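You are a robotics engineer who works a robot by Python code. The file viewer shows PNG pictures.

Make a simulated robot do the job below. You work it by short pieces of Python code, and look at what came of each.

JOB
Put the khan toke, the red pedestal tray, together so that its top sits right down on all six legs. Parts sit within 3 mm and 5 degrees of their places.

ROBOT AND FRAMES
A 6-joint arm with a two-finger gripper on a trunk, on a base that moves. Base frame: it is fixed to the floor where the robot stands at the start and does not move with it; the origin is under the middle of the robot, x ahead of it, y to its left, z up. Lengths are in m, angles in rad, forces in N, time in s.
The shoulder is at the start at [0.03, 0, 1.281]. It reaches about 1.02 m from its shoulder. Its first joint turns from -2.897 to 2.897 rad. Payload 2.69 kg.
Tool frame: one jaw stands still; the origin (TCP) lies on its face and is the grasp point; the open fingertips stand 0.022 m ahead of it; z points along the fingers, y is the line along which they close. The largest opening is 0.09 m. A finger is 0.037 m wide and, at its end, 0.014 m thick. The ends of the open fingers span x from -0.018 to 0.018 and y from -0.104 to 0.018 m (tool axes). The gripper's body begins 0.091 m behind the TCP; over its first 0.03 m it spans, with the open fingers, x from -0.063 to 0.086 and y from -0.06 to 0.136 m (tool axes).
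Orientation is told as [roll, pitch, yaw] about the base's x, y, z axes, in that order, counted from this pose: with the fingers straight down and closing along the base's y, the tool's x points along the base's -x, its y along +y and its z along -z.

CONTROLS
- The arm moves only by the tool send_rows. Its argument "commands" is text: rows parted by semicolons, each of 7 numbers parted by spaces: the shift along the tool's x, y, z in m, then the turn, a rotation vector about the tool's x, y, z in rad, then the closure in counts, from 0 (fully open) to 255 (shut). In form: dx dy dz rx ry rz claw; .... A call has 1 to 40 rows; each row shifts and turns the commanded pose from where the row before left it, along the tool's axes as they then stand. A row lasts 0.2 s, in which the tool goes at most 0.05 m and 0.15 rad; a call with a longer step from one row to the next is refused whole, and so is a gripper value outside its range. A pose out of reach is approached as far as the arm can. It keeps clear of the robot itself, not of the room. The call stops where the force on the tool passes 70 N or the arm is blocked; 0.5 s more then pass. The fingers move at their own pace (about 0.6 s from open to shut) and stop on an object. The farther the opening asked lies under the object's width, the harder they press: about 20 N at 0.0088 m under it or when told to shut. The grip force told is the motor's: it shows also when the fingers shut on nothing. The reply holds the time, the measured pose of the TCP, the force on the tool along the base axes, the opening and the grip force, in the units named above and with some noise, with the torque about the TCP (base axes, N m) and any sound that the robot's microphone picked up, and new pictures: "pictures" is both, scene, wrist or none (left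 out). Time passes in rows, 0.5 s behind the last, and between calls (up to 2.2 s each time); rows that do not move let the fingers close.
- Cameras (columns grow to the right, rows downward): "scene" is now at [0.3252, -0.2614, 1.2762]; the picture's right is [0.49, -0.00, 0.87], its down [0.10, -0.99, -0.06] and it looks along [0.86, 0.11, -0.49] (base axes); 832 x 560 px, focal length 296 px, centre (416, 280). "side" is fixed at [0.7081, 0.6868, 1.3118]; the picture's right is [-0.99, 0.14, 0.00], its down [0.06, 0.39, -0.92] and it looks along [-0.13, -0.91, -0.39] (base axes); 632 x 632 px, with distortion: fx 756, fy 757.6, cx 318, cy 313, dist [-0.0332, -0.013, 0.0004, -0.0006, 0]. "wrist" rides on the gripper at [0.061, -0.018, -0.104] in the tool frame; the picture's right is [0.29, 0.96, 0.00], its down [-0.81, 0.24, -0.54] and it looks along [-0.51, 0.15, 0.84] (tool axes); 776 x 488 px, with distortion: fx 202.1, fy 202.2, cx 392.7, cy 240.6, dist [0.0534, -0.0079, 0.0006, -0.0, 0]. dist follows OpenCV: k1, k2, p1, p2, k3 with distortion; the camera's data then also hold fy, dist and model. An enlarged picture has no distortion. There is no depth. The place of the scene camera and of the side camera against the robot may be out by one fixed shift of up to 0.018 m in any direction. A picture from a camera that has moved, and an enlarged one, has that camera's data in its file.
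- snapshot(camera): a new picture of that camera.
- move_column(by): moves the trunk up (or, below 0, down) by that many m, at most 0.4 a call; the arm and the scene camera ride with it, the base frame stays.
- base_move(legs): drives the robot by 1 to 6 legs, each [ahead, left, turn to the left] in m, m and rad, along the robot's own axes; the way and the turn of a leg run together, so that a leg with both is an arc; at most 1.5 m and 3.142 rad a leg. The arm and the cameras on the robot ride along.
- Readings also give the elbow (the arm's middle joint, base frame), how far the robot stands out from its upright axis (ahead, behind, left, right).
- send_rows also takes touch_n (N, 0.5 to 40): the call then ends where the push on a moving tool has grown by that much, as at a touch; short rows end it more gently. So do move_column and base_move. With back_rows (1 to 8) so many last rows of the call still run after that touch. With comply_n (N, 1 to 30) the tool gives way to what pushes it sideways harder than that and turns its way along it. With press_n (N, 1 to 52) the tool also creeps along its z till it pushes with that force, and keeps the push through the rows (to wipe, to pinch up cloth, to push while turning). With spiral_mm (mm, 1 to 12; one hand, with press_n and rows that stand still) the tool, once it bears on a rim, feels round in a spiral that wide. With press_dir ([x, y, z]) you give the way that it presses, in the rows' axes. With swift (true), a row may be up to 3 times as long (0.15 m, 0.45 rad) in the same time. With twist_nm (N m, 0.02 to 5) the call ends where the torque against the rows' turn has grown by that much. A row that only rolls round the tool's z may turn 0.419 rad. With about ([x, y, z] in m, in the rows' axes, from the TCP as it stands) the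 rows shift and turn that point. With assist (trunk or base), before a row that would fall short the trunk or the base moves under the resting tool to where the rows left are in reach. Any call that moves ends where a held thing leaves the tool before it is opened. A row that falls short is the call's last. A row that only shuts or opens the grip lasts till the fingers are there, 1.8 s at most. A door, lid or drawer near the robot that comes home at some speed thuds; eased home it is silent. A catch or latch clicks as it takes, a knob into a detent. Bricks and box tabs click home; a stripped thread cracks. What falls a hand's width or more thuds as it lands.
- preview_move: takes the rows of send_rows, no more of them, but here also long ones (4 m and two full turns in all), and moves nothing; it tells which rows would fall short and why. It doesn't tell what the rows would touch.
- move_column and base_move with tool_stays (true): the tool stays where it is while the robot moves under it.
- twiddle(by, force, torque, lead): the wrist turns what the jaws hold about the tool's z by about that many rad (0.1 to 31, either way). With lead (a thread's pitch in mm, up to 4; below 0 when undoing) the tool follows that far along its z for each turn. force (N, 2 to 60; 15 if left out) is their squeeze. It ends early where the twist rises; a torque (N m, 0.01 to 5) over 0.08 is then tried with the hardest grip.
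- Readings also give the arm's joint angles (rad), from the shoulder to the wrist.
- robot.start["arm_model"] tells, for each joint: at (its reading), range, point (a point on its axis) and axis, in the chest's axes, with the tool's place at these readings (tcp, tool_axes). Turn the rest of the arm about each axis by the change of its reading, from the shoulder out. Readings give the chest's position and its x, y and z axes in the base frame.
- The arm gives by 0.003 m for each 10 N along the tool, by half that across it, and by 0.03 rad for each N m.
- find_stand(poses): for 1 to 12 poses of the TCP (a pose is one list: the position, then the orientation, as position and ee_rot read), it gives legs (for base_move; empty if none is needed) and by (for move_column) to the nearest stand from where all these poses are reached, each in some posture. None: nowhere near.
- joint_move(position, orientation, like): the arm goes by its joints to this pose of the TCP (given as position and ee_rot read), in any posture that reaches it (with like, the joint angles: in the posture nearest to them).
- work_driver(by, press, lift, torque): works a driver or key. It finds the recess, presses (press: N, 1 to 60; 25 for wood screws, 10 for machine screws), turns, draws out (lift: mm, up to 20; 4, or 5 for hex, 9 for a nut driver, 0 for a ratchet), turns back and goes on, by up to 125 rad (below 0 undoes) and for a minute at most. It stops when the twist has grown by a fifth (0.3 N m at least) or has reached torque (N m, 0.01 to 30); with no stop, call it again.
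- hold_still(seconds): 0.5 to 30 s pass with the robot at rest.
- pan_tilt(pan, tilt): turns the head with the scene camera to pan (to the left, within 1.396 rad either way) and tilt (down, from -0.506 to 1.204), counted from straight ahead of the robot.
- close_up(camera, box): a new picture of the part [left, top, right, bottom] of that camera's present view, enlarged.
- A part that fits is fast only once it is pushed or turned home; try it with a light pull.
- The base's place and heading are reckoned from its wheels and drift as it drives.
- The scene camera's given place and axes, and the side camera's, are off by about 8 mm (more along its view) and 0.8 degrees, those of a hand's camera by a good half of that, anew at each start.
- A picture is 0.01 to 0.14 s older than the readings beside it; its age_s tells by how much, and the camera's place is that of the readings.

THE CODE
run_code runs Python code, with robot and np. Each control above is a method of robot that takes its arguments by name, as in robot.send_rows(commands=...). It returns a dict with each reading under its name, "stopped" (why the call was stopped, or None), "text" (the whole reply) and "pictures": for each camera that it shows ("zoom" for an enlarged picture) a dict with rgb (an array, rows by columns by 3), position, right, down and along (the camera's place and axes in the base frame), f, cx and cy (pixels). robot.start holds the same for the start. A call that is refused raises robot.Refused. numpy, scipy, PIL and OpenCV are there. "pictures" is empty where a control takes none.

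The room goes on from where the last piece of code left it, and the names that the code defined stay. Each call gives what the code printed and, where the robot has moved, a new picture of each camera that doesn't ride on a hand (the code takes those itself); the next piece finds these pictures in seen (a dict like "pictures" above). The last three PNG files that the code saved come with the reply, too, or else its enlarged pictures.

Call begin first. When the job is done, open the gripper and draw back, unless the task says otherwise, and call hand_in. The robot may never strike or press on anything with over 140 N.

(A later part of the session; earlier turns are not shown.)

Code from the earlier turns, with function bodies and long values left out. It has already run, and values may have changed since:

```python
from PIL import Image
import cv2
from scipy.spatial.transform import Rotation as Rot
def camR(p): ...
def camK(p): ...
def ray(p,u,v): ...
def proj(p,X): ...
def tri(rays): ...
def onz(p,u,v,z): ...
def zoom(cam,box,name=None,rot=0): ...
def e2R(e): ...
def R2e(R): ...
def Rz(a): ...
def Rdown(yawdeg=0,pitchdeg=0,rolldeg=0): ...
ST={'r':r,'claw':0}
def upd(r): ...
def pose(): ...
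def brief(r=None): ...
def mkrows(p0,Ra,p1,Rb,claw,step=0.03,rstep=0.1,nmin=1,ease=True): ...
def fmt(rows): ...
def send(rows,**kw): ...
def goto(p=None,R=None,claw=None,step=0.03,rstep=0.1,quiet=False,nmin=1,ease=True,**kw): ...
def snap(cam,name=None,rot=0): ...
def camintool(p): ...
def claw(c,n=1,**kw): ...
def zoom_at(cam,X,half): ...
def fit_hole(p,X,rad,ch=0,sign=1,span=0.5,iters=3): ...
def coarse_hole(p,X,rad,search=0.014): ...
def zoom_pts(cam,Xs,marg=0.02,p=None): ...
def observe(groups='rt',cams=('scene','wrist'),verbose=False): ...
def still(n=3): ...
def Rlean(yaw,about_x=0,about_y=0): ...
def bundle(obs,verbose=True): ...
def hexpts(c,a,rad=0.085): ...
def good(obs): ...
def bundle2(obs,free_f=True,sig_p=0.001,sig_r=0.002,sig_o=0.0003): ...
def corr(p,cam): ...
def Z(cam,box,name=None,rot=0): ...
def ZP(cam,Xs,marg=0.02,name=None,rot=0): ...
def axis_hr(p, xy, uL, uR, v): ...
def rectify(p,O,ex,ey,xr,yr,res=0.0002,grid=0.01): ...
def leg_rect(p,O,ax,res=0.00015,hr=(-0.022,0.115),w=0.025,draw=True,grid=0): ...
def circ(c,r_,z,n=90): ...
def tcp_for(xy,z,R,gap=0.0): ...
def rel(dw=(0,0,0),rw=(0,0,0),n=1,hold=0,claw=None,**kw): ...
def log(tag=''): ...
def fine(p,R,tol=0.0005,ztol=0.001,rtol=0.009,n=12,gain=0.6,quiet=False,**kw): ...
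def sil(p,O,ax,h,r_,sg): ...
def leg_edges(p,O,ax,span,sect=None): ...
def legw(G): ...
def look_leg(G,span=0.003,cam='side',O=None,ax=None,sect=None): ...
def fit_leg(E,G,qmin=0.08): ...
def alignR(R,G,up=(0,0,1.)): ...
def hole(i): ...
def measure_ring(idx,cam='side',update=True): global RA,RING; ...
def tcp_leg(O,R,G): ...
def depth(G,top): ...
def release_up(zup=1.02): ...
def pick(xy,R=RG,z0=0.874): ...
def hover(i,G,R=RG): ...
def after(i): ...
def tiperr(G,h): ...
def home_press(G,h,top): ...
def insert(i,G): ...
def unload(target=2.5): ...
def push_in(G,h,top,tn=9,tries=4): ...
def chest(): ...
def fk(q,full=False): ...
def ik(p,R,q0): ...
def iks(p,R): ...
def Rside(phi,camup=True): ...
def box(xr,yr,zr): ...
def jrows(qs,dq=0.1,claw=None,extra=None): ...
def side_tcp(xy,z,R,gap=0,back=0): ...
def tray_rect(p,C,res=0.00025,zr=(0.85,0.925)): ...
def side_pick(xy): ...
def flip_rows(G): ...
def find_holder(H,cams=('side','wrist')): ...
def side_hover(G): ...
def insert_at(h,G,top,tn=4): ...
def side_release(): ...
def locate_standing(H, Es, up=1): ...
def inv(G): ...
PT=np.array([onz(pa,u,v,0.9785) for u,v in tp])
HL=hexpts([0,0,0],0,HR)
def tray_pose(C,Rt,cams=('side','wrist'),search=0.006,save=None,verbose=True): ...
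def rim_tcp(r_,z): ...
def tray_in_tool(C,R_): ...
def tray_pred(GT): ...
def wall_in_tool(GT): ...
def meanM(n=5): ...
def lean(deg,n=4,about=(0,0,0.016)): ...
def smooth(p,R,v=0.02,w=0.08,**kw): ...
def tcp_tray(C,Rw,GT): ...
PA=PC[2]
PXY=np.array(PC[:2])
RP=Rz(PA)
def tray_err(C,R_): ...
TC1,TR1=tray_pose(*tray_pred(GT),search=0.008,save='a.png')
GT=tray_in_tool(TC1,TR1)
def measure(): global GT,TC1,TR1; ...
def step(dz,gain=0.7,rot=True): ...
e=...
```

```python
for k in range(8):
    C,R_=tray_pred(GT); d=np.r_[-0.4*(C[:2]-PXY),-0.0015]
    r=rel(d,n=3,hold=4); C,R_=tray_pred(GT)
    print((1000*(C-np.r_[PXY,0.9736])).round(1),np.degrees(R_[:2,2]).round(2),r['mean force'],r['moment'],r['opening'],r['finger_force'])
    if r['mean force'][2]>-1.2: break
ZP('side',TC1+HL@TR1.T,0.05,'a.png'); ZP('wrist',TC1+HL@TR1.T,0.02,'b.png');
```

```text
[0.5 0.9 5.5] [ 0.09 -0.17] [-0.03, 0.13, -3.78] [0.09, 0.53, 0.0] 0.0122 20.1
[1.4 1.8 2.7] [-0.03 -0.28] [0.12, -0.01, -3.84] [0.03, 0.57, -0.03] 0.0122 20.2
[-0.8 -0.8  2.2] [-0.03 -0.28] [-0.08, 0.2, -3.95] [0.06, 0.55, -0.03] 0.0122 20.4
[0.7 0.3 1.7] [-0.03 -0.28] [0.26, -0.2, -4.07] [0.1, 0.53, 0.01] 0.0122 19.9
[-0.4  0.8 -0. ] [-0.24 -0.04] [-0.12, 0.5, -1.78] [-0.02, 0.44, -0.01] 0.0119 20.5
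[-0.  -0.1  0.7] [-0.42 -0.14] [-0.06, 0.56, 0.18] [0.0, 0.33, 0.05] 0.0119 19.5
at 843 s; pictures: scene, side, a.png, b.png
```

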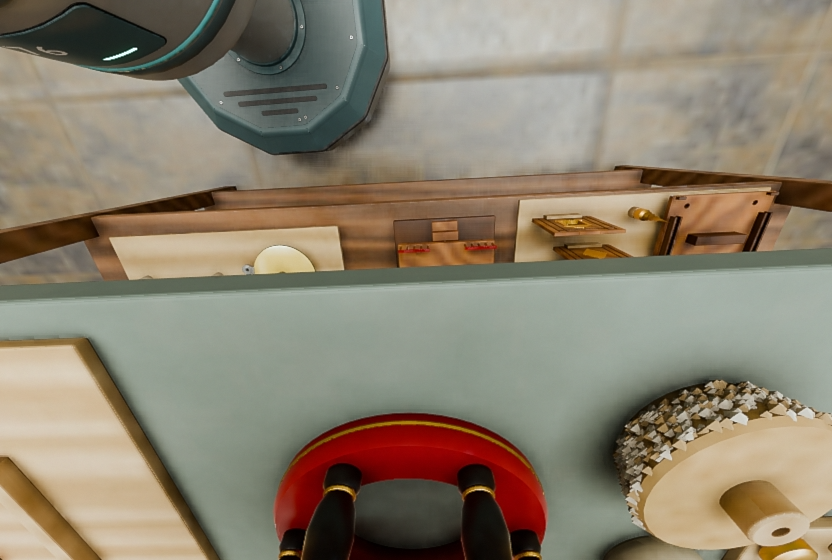

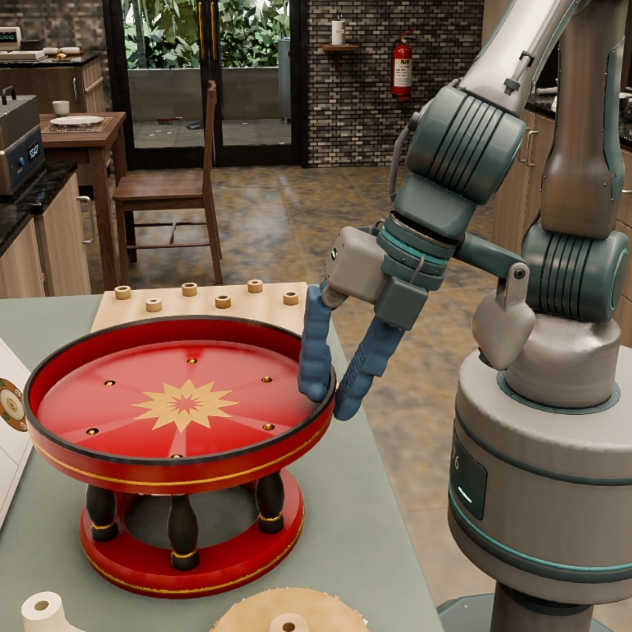

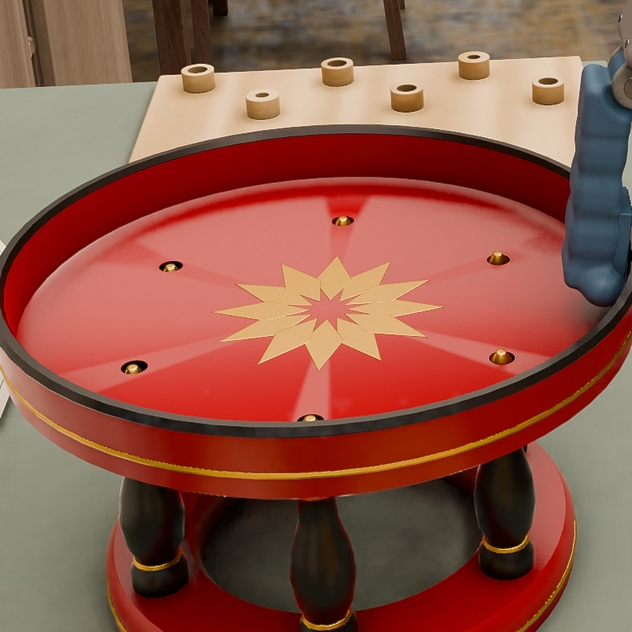

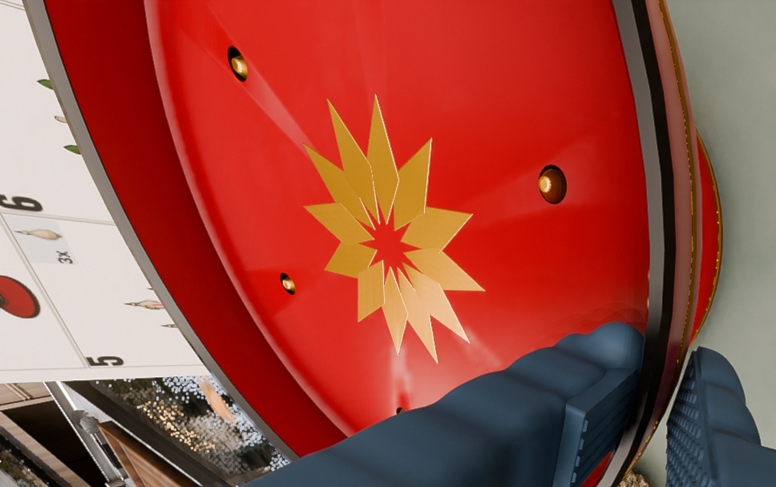

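```python
for c in (232,224,210,185,172):
    r=claw(c,3); print(c,r['opening'],r['finger_force'],r['mean force'],r['moment'],[l for l in r['text'].split('\n') if 'sound' in l or 'hear' in l])
t,R=pose(); out=R[:,1].copy(); out[2]=0; out/=np.linalg.norm(out)
r=rel(out*0.009,n=6,touch_n=3); brief()
t,R=pose(); print('TCP radius',np.linalg.norm(t[:2]-PXY),'fixed tip radius',np.linalg.norm((t+R[:,2]*0.022)[:2]-PXY))
ZP('wrist',[t+R@[0.03,-0.05,-0.02],t+R@[0.03,0.02,0.03],t+R@[-0.03,0.02,-0.02]],0.005,'c.png');
ZP('side',TC1+HL@TR1.T,0.05,'a.png');
```

```text
232 0.0123 9.2 [0.75, 0.13, -0.96] [0.05, 0.27, 0.06] []
224 0.0133 4.9 [0.88, 0.22, 0.21] [0.04, 0.14, 0.03] []
210 0.0158 0.0 [-0.04, 0.1, -0.48] [-0.03, 0.02, 0.0] []
185 0.0248 0.0 [-0.05, -0.07, 0.14] [-0.01, 0.04, -0.03] []
172 0.0287 0.1 [-0.13, -0.03, -0.3] [-0.01, 0.0, 0.04] []
t 850.9 pos [0.5899, 0.092, 0.9869] rot [-24.    0.5  85.8] F [0.7, 0.0, -0.3] M [0.01, -0.02, -0.05] op 0.0287 gf 0.1 q [-0.873, 0.094, 0.0, 2.039, -0.476, 0.813, -0.335]  
    ["joints allow a turn about the tool's z of: [3.316, -2.618]"]
TCP radius 0.15150502655619824 fixed tip radius 0.14255351619393508
at 851 s; pictures: scene, side, c.png, a.png
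```

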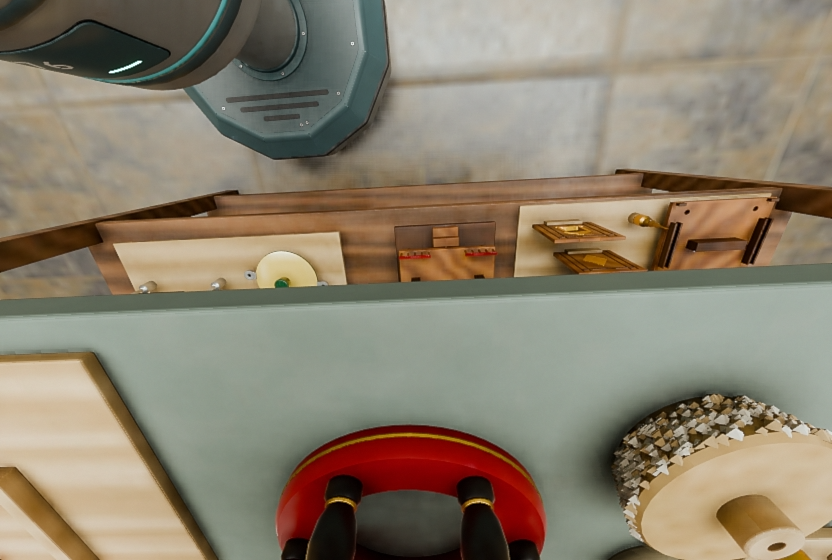

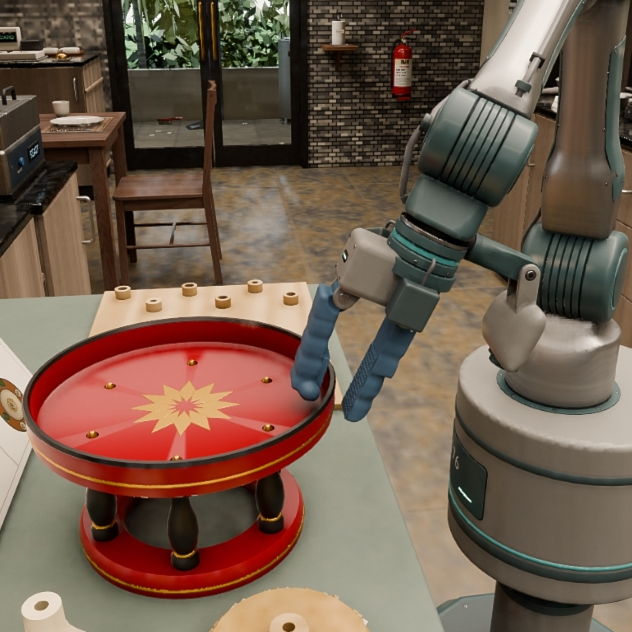

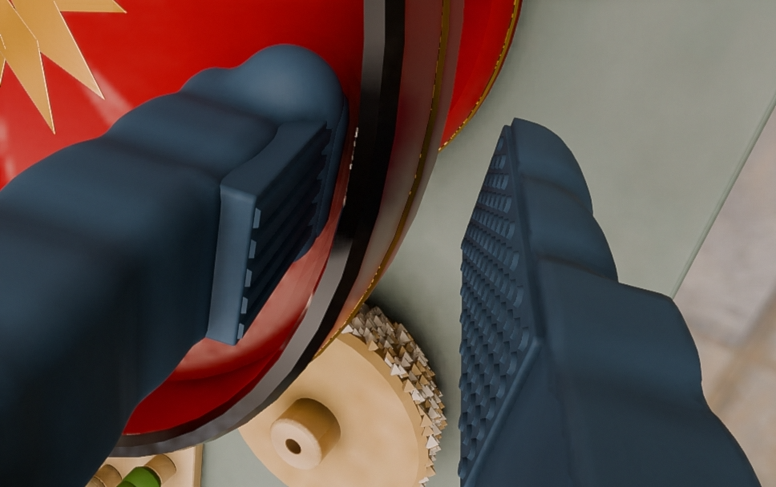

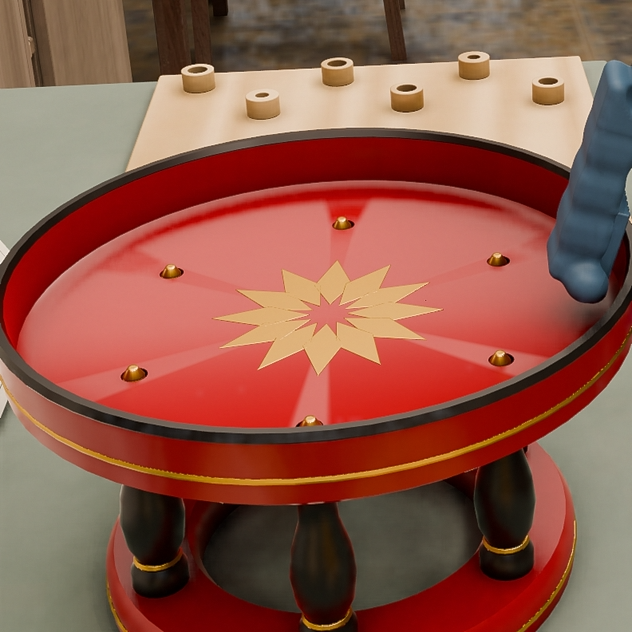

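```python
claw(150)
t,R=pose(); r=goto(t+[0,0,0.09],R,step=0.008,touch_n=3); assert not r['stopped']
goto([0.625,0.077,1.16],Rdown(0),rstep=0.1,quiet=True)
goto([0.74,-0.038,1.17],Rdown(0)); still()
C0=np.r_[PXY,0.9736]
ptop=ZP('scene',circ(C0,0.14,1.003),0.005,'a.png')
ims=[]
for i in range(6):
    p=ZP('scene',[C0+RP@HL[i]],0.012); ims.append(cv2.resize(p['rgb'],(416,280),interpolation=cv2.INTER_AREA))
Image.fromarray(np.vstack([np.hstack(ims[:3]),np.hstack(ims[3:])])).save('b.png')
ps=ZP('side',np.vstack([circ(C0,0.14,1.003),circ(C0,0.11,0.85)]),0.005); im=ps['rgb'].copy()
for r_,z,col in ((0.1355,0.9736+0.0282,(0,255,255)),):
    for u,v in proj(ps,circ(C0,r_,z)): cv2.circle(im,(int(round(u)),int(round(v))),1,col,-1)
Image.fromarray(cv2.resize(im,None,fx=1.6,fy=1.6)).save('c.png')
```

```text
t 855.7 pos [0.5909, 0.0913, 1.0764] rot [-23.8   0.3  85.8] F [0.1, -1.3, -0.4] M [-0.01, -0.02, -0.01] op 0.037 gf 0.1 q [-0.869, 0.021, 0.0, 1.871, -0.396, 1.031, -0.468]  
    ["joints allow a turn about the tool's z of: [3.491, -2.443]"]
t 862.3 pos [0.7379, -0.036, 1.1695] rot [-0.1  0.1  0.1] F [-0.9, -0.8, -0.1] M [0.0, 0.01, 0.03] op 0.037 gf 0.0 q [-0.344, 0.342, 0.0, 1.148, -0.002, 1.648, 0.339]  
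    ["joints allow a turn about the tool's z of: [2.618, -3.316]"]
at 863 s; pictures: scene, side, a.png, b.png, c.png
```

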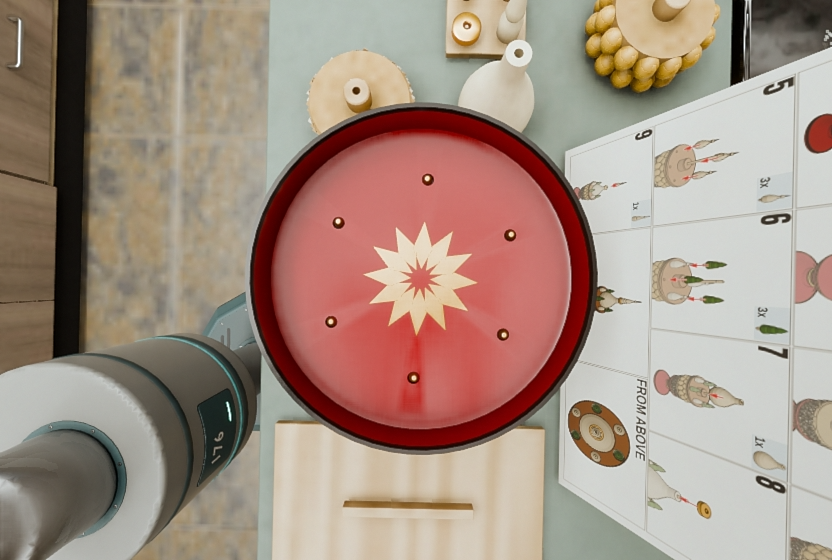

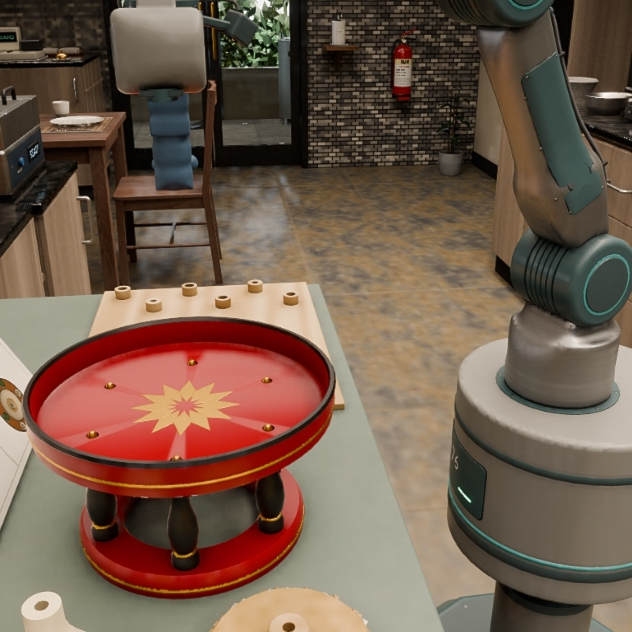

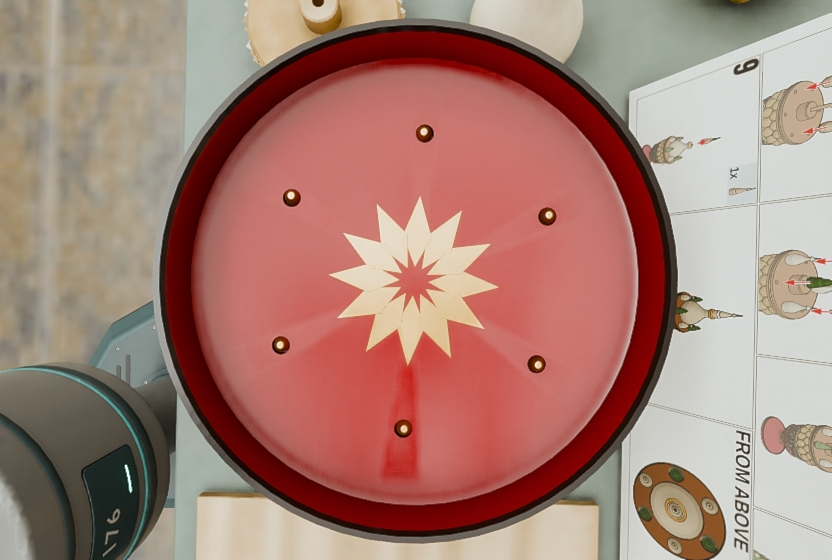

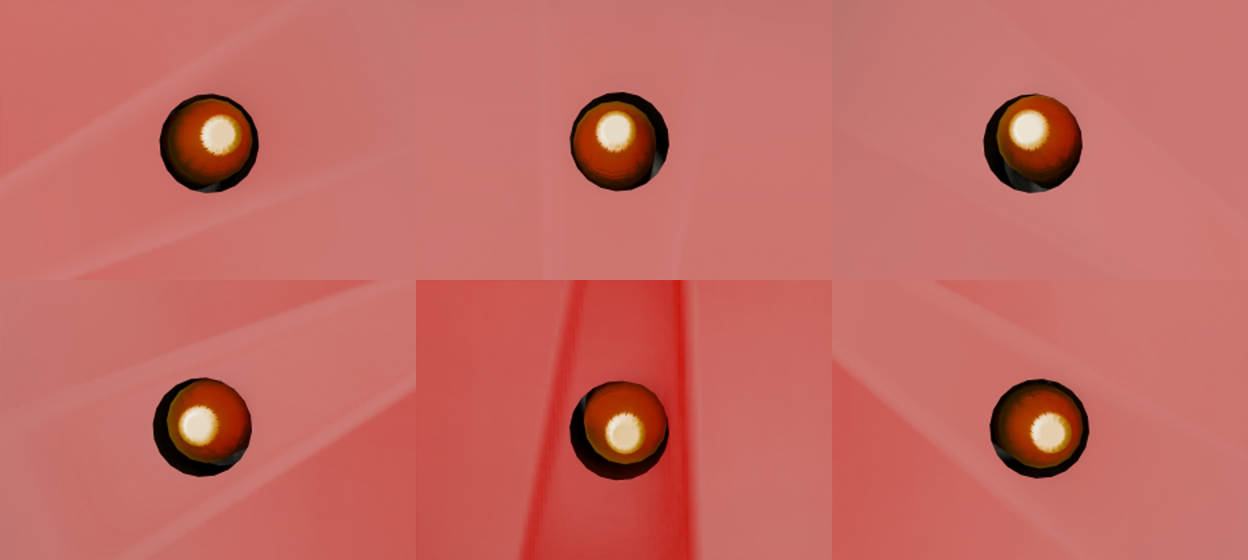

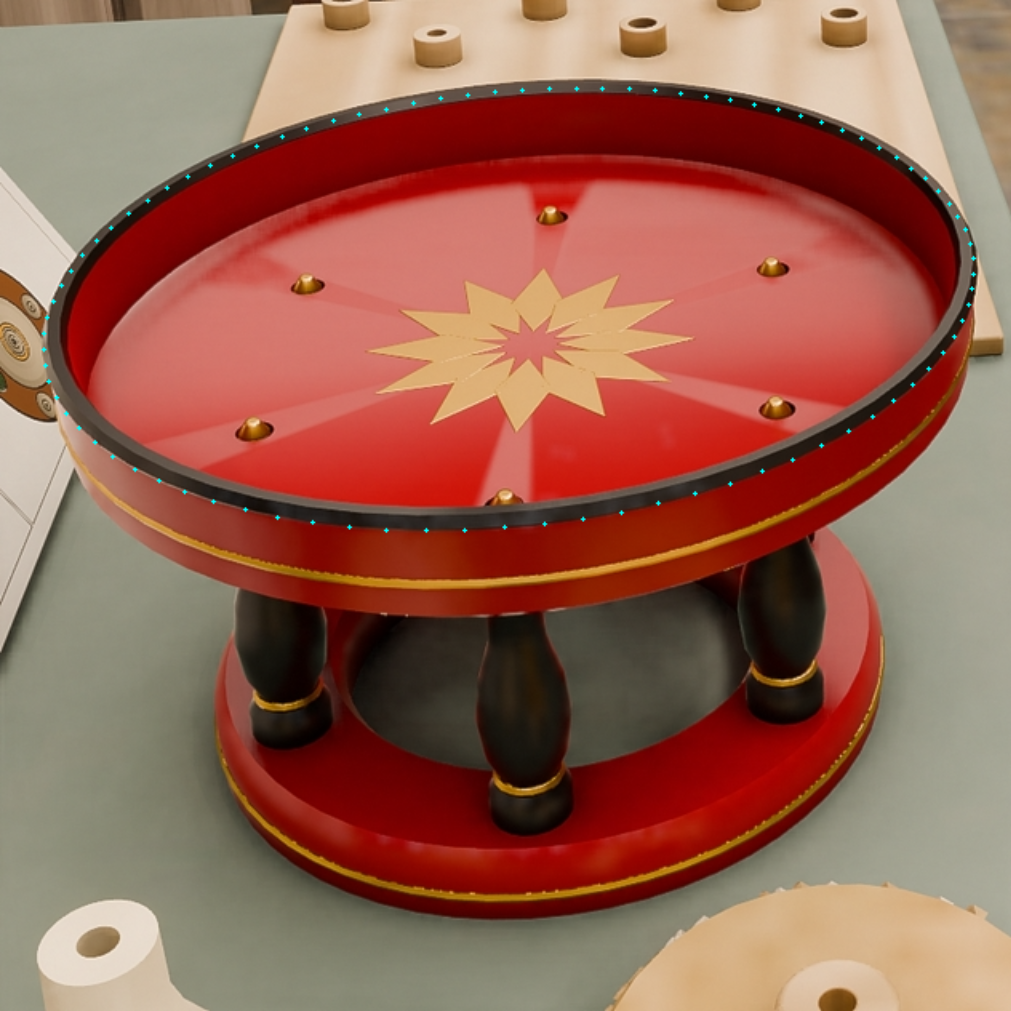

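```python
goto([0.70,-0.25,1.16],Rdown(0),quiet=True); goto([0.68,-0.28,1.10],Rdown(0),quiet=True)
RV=Rside(50,True); pv_=np.array([0.62,-0.25,1.06])
qv,e=ik(pv_,RV,[0.7,0.6,0,2.2,1.1,1.5,0.0]); print(qv,e,ik(pv_-[0,0,0.1],RV,qv))
rows=jrows([qv],dq=0.13); assert e<1e-4
pv=robot.preview_move(commands=fmt(rows[:40]))['text']; print(pv); assert 'every row is in reach' in pv
r=send(rows); brief()
r=goto([0.62,-0.25,0.958],RV,step=0.01,touch_n=5); still()
pl=ZP('scene',np.vstack([circ(C0,0.14,1.003),circ(C0,0.11,0.85)]),0.005,'a.png',-90); print(pl['position'])
ims=[]
for i in range(6):
    X=hole(i)+[0,0,0.094]; p=ZP('scene',[X],0.02)
    v=X-p['position']; v[2]=0; v/=np.linalg.norm(v)
    ims.append(rectify(p,X,np.cross(v,[0,0,1.]),np.array([0,0,-1.]),(-0.02,0.02),(-0.012,0.022),0.0001,0))
Image.fromarray(np.vstack([np.hstack(ims[:3]),np.hstack(ims[3:])])).save('b.png')
```

```text
[0.7219 0.1646 0.     2.4575 1.5469 1.5865 0.5197] 2.354949403161883e-13 (array([0.7213, 0.4524, 0.    , 2.4904, 1.5436, 1.578 , 0.1991]), np.float64(5.298915372847505e-10))
rows 42 lowest over table 0.973 max step 0.009 0.092
every row is in reach
t 876.9 pos [0.6217, -0.2543, 1.0587] rot [-81.8  90.  148.3] F [-0.3, -0.2, -0.1] M [-0.04, 0.03, 0.01] op 0.037 gf 0.1 q [0.721, 0.169, 0.0, 2.454, 1.545, 1.587, 0.52]  
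    ["joints allow a turn about the tool's z of: [2.443, -3.491]"]
t 881.5 pos [0.6184, -0.2481, 0.9583] rot [-120.8   89.8  109.1] F [-0.2, 0.5, -0.4] M [-0.04, -0.01, 0.0] op 0.037 gf 0.0 q [0.714, 0.452, 0.0, 2.505, 1.553, 1.576, 0.187]  
    ["joints allow a turn about the tool's z of: [2.793, -3.142]"]
[ 0.6633 -0.3637  0.9599]
at 882 s; pictures: scene, side, a.png, b.png
```

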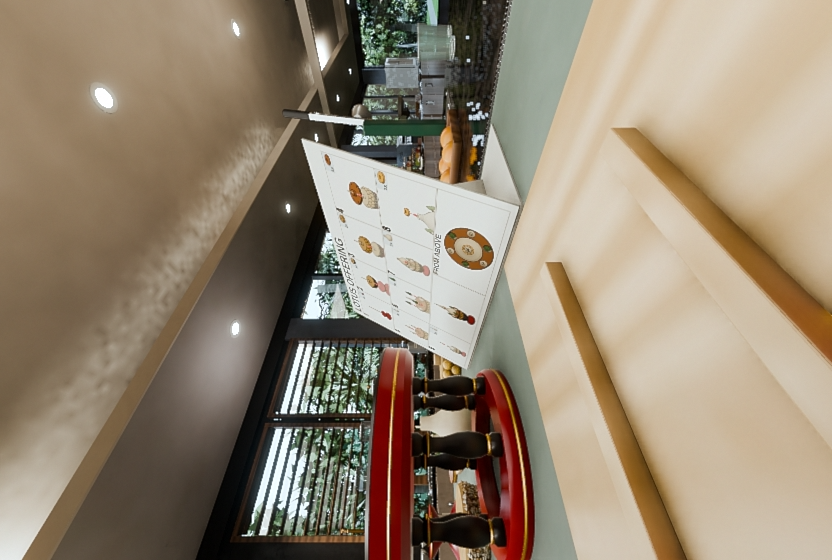

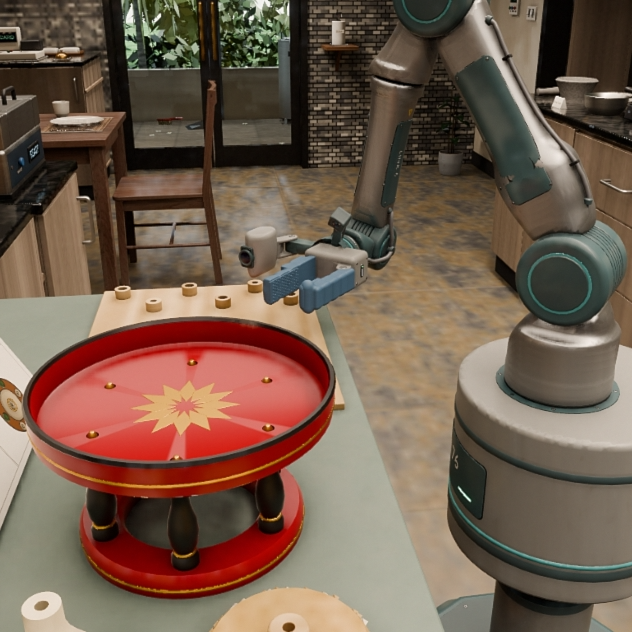

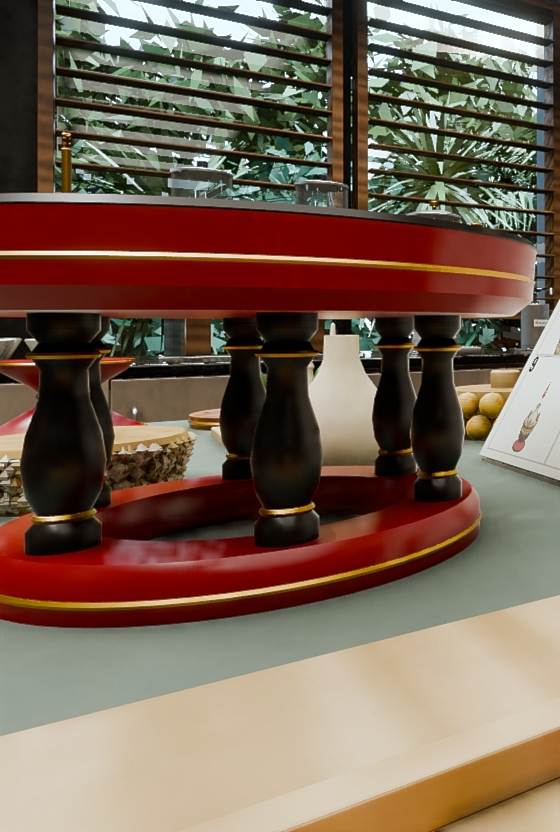

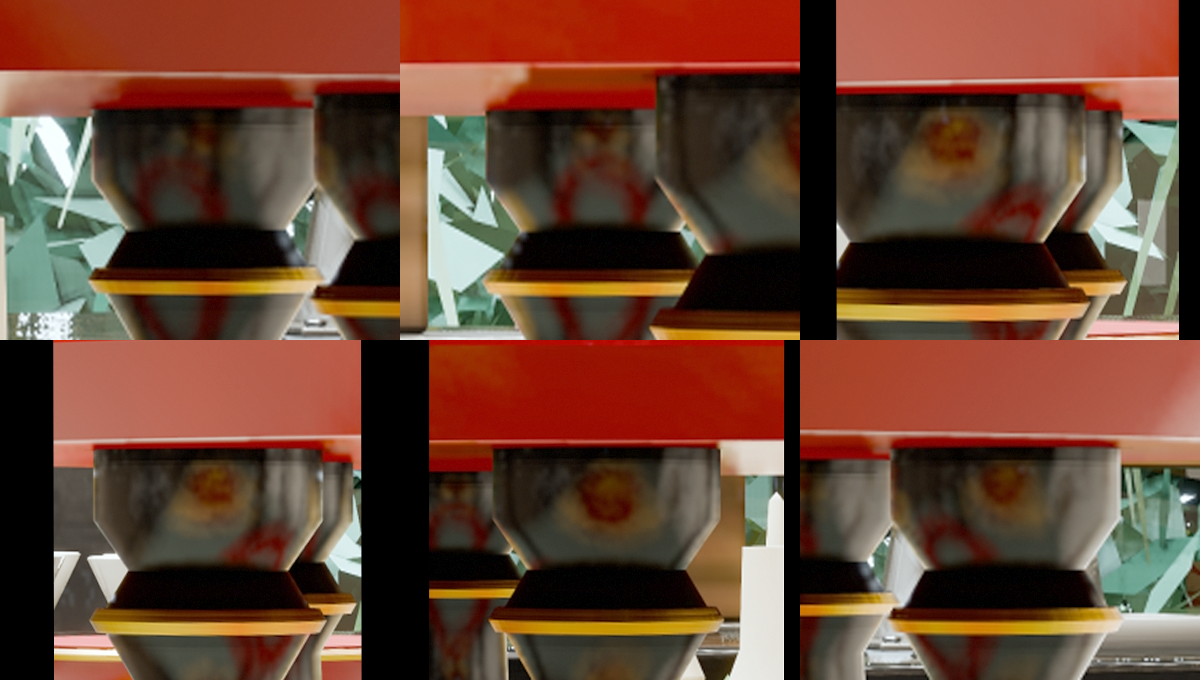

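```python
goto([0.62,-0.27,1.10],RV,step=0.015,quiet=True)
qd,e=ik(np.array([0.58,-0.40,1.15]),Rdown(0),[0.5,0.1,0,1.6,0,1.4,-0.5]); print(qd,e); assert e<1e-4
r=send(jrows([qd],dq=0.13)); claw(0); r=upd(robot.hold_still(seconds=3)); brief()
pf=ZP('side',np.vstack([circ(C0,0.14,1.003),circ(C0,0.11,0.85)]),0.005,'a.png')
```

```text
[ 0.4702 -0.0328  0.      1.6825  0.0012  1.4921 -0.4754] 6.933309359838108e-12
rows 37 lowest over table 1.013 max step 0.011 0.105
t 897.3 pos [0.5811, -0.4018, 1.1501] rot [-0.1  0.3  0.5] F [-0.1, 0.2, -0.4] M [0.0, -0.01, -0.02] op 0.09 gf 0.1 q [0.468, -0.033, 0.0, 1.681, -0.003, 1.496, -0.48]  
    ['mean force: [-0.01, -0.12, -0.13]']
at 897 s; pictures: scene, side, a.png
```

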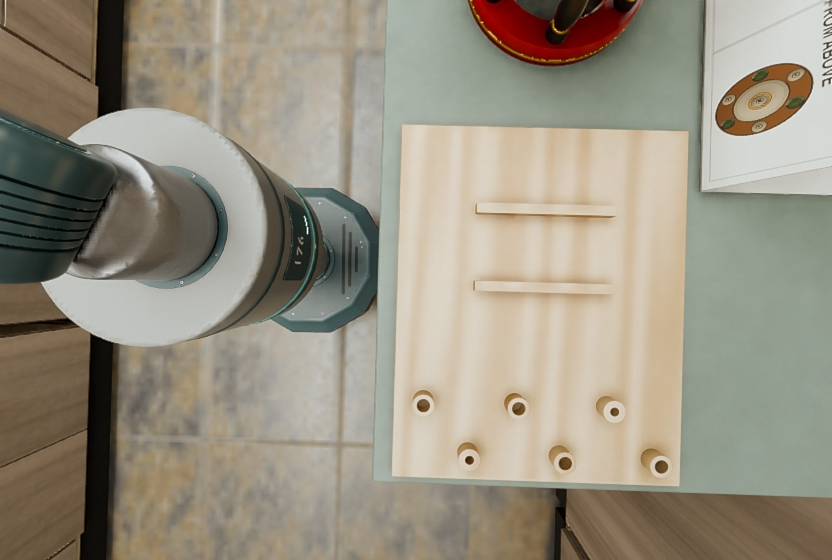

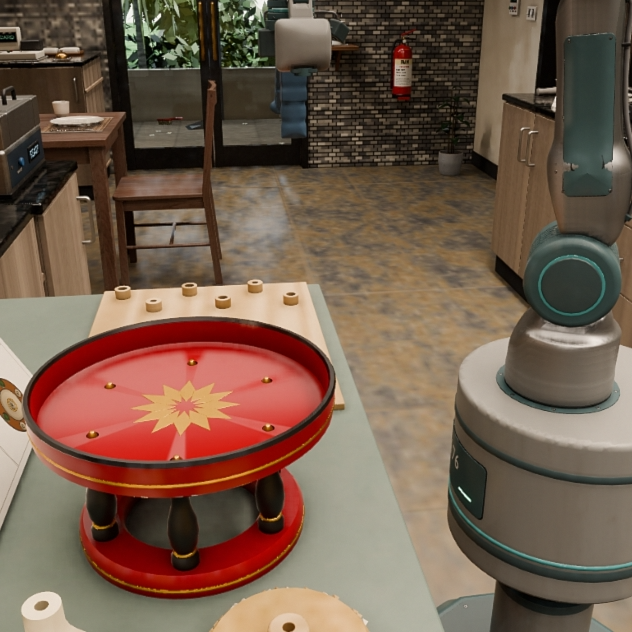

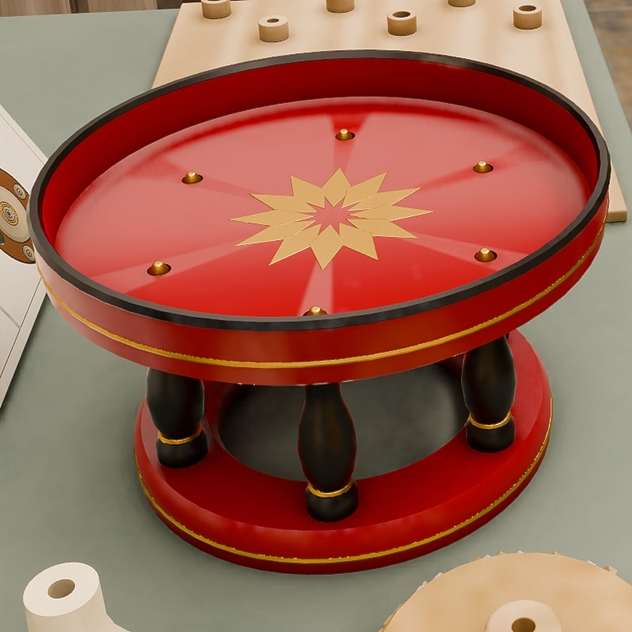

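Request:
hand_in()

```text
Handed in.
```

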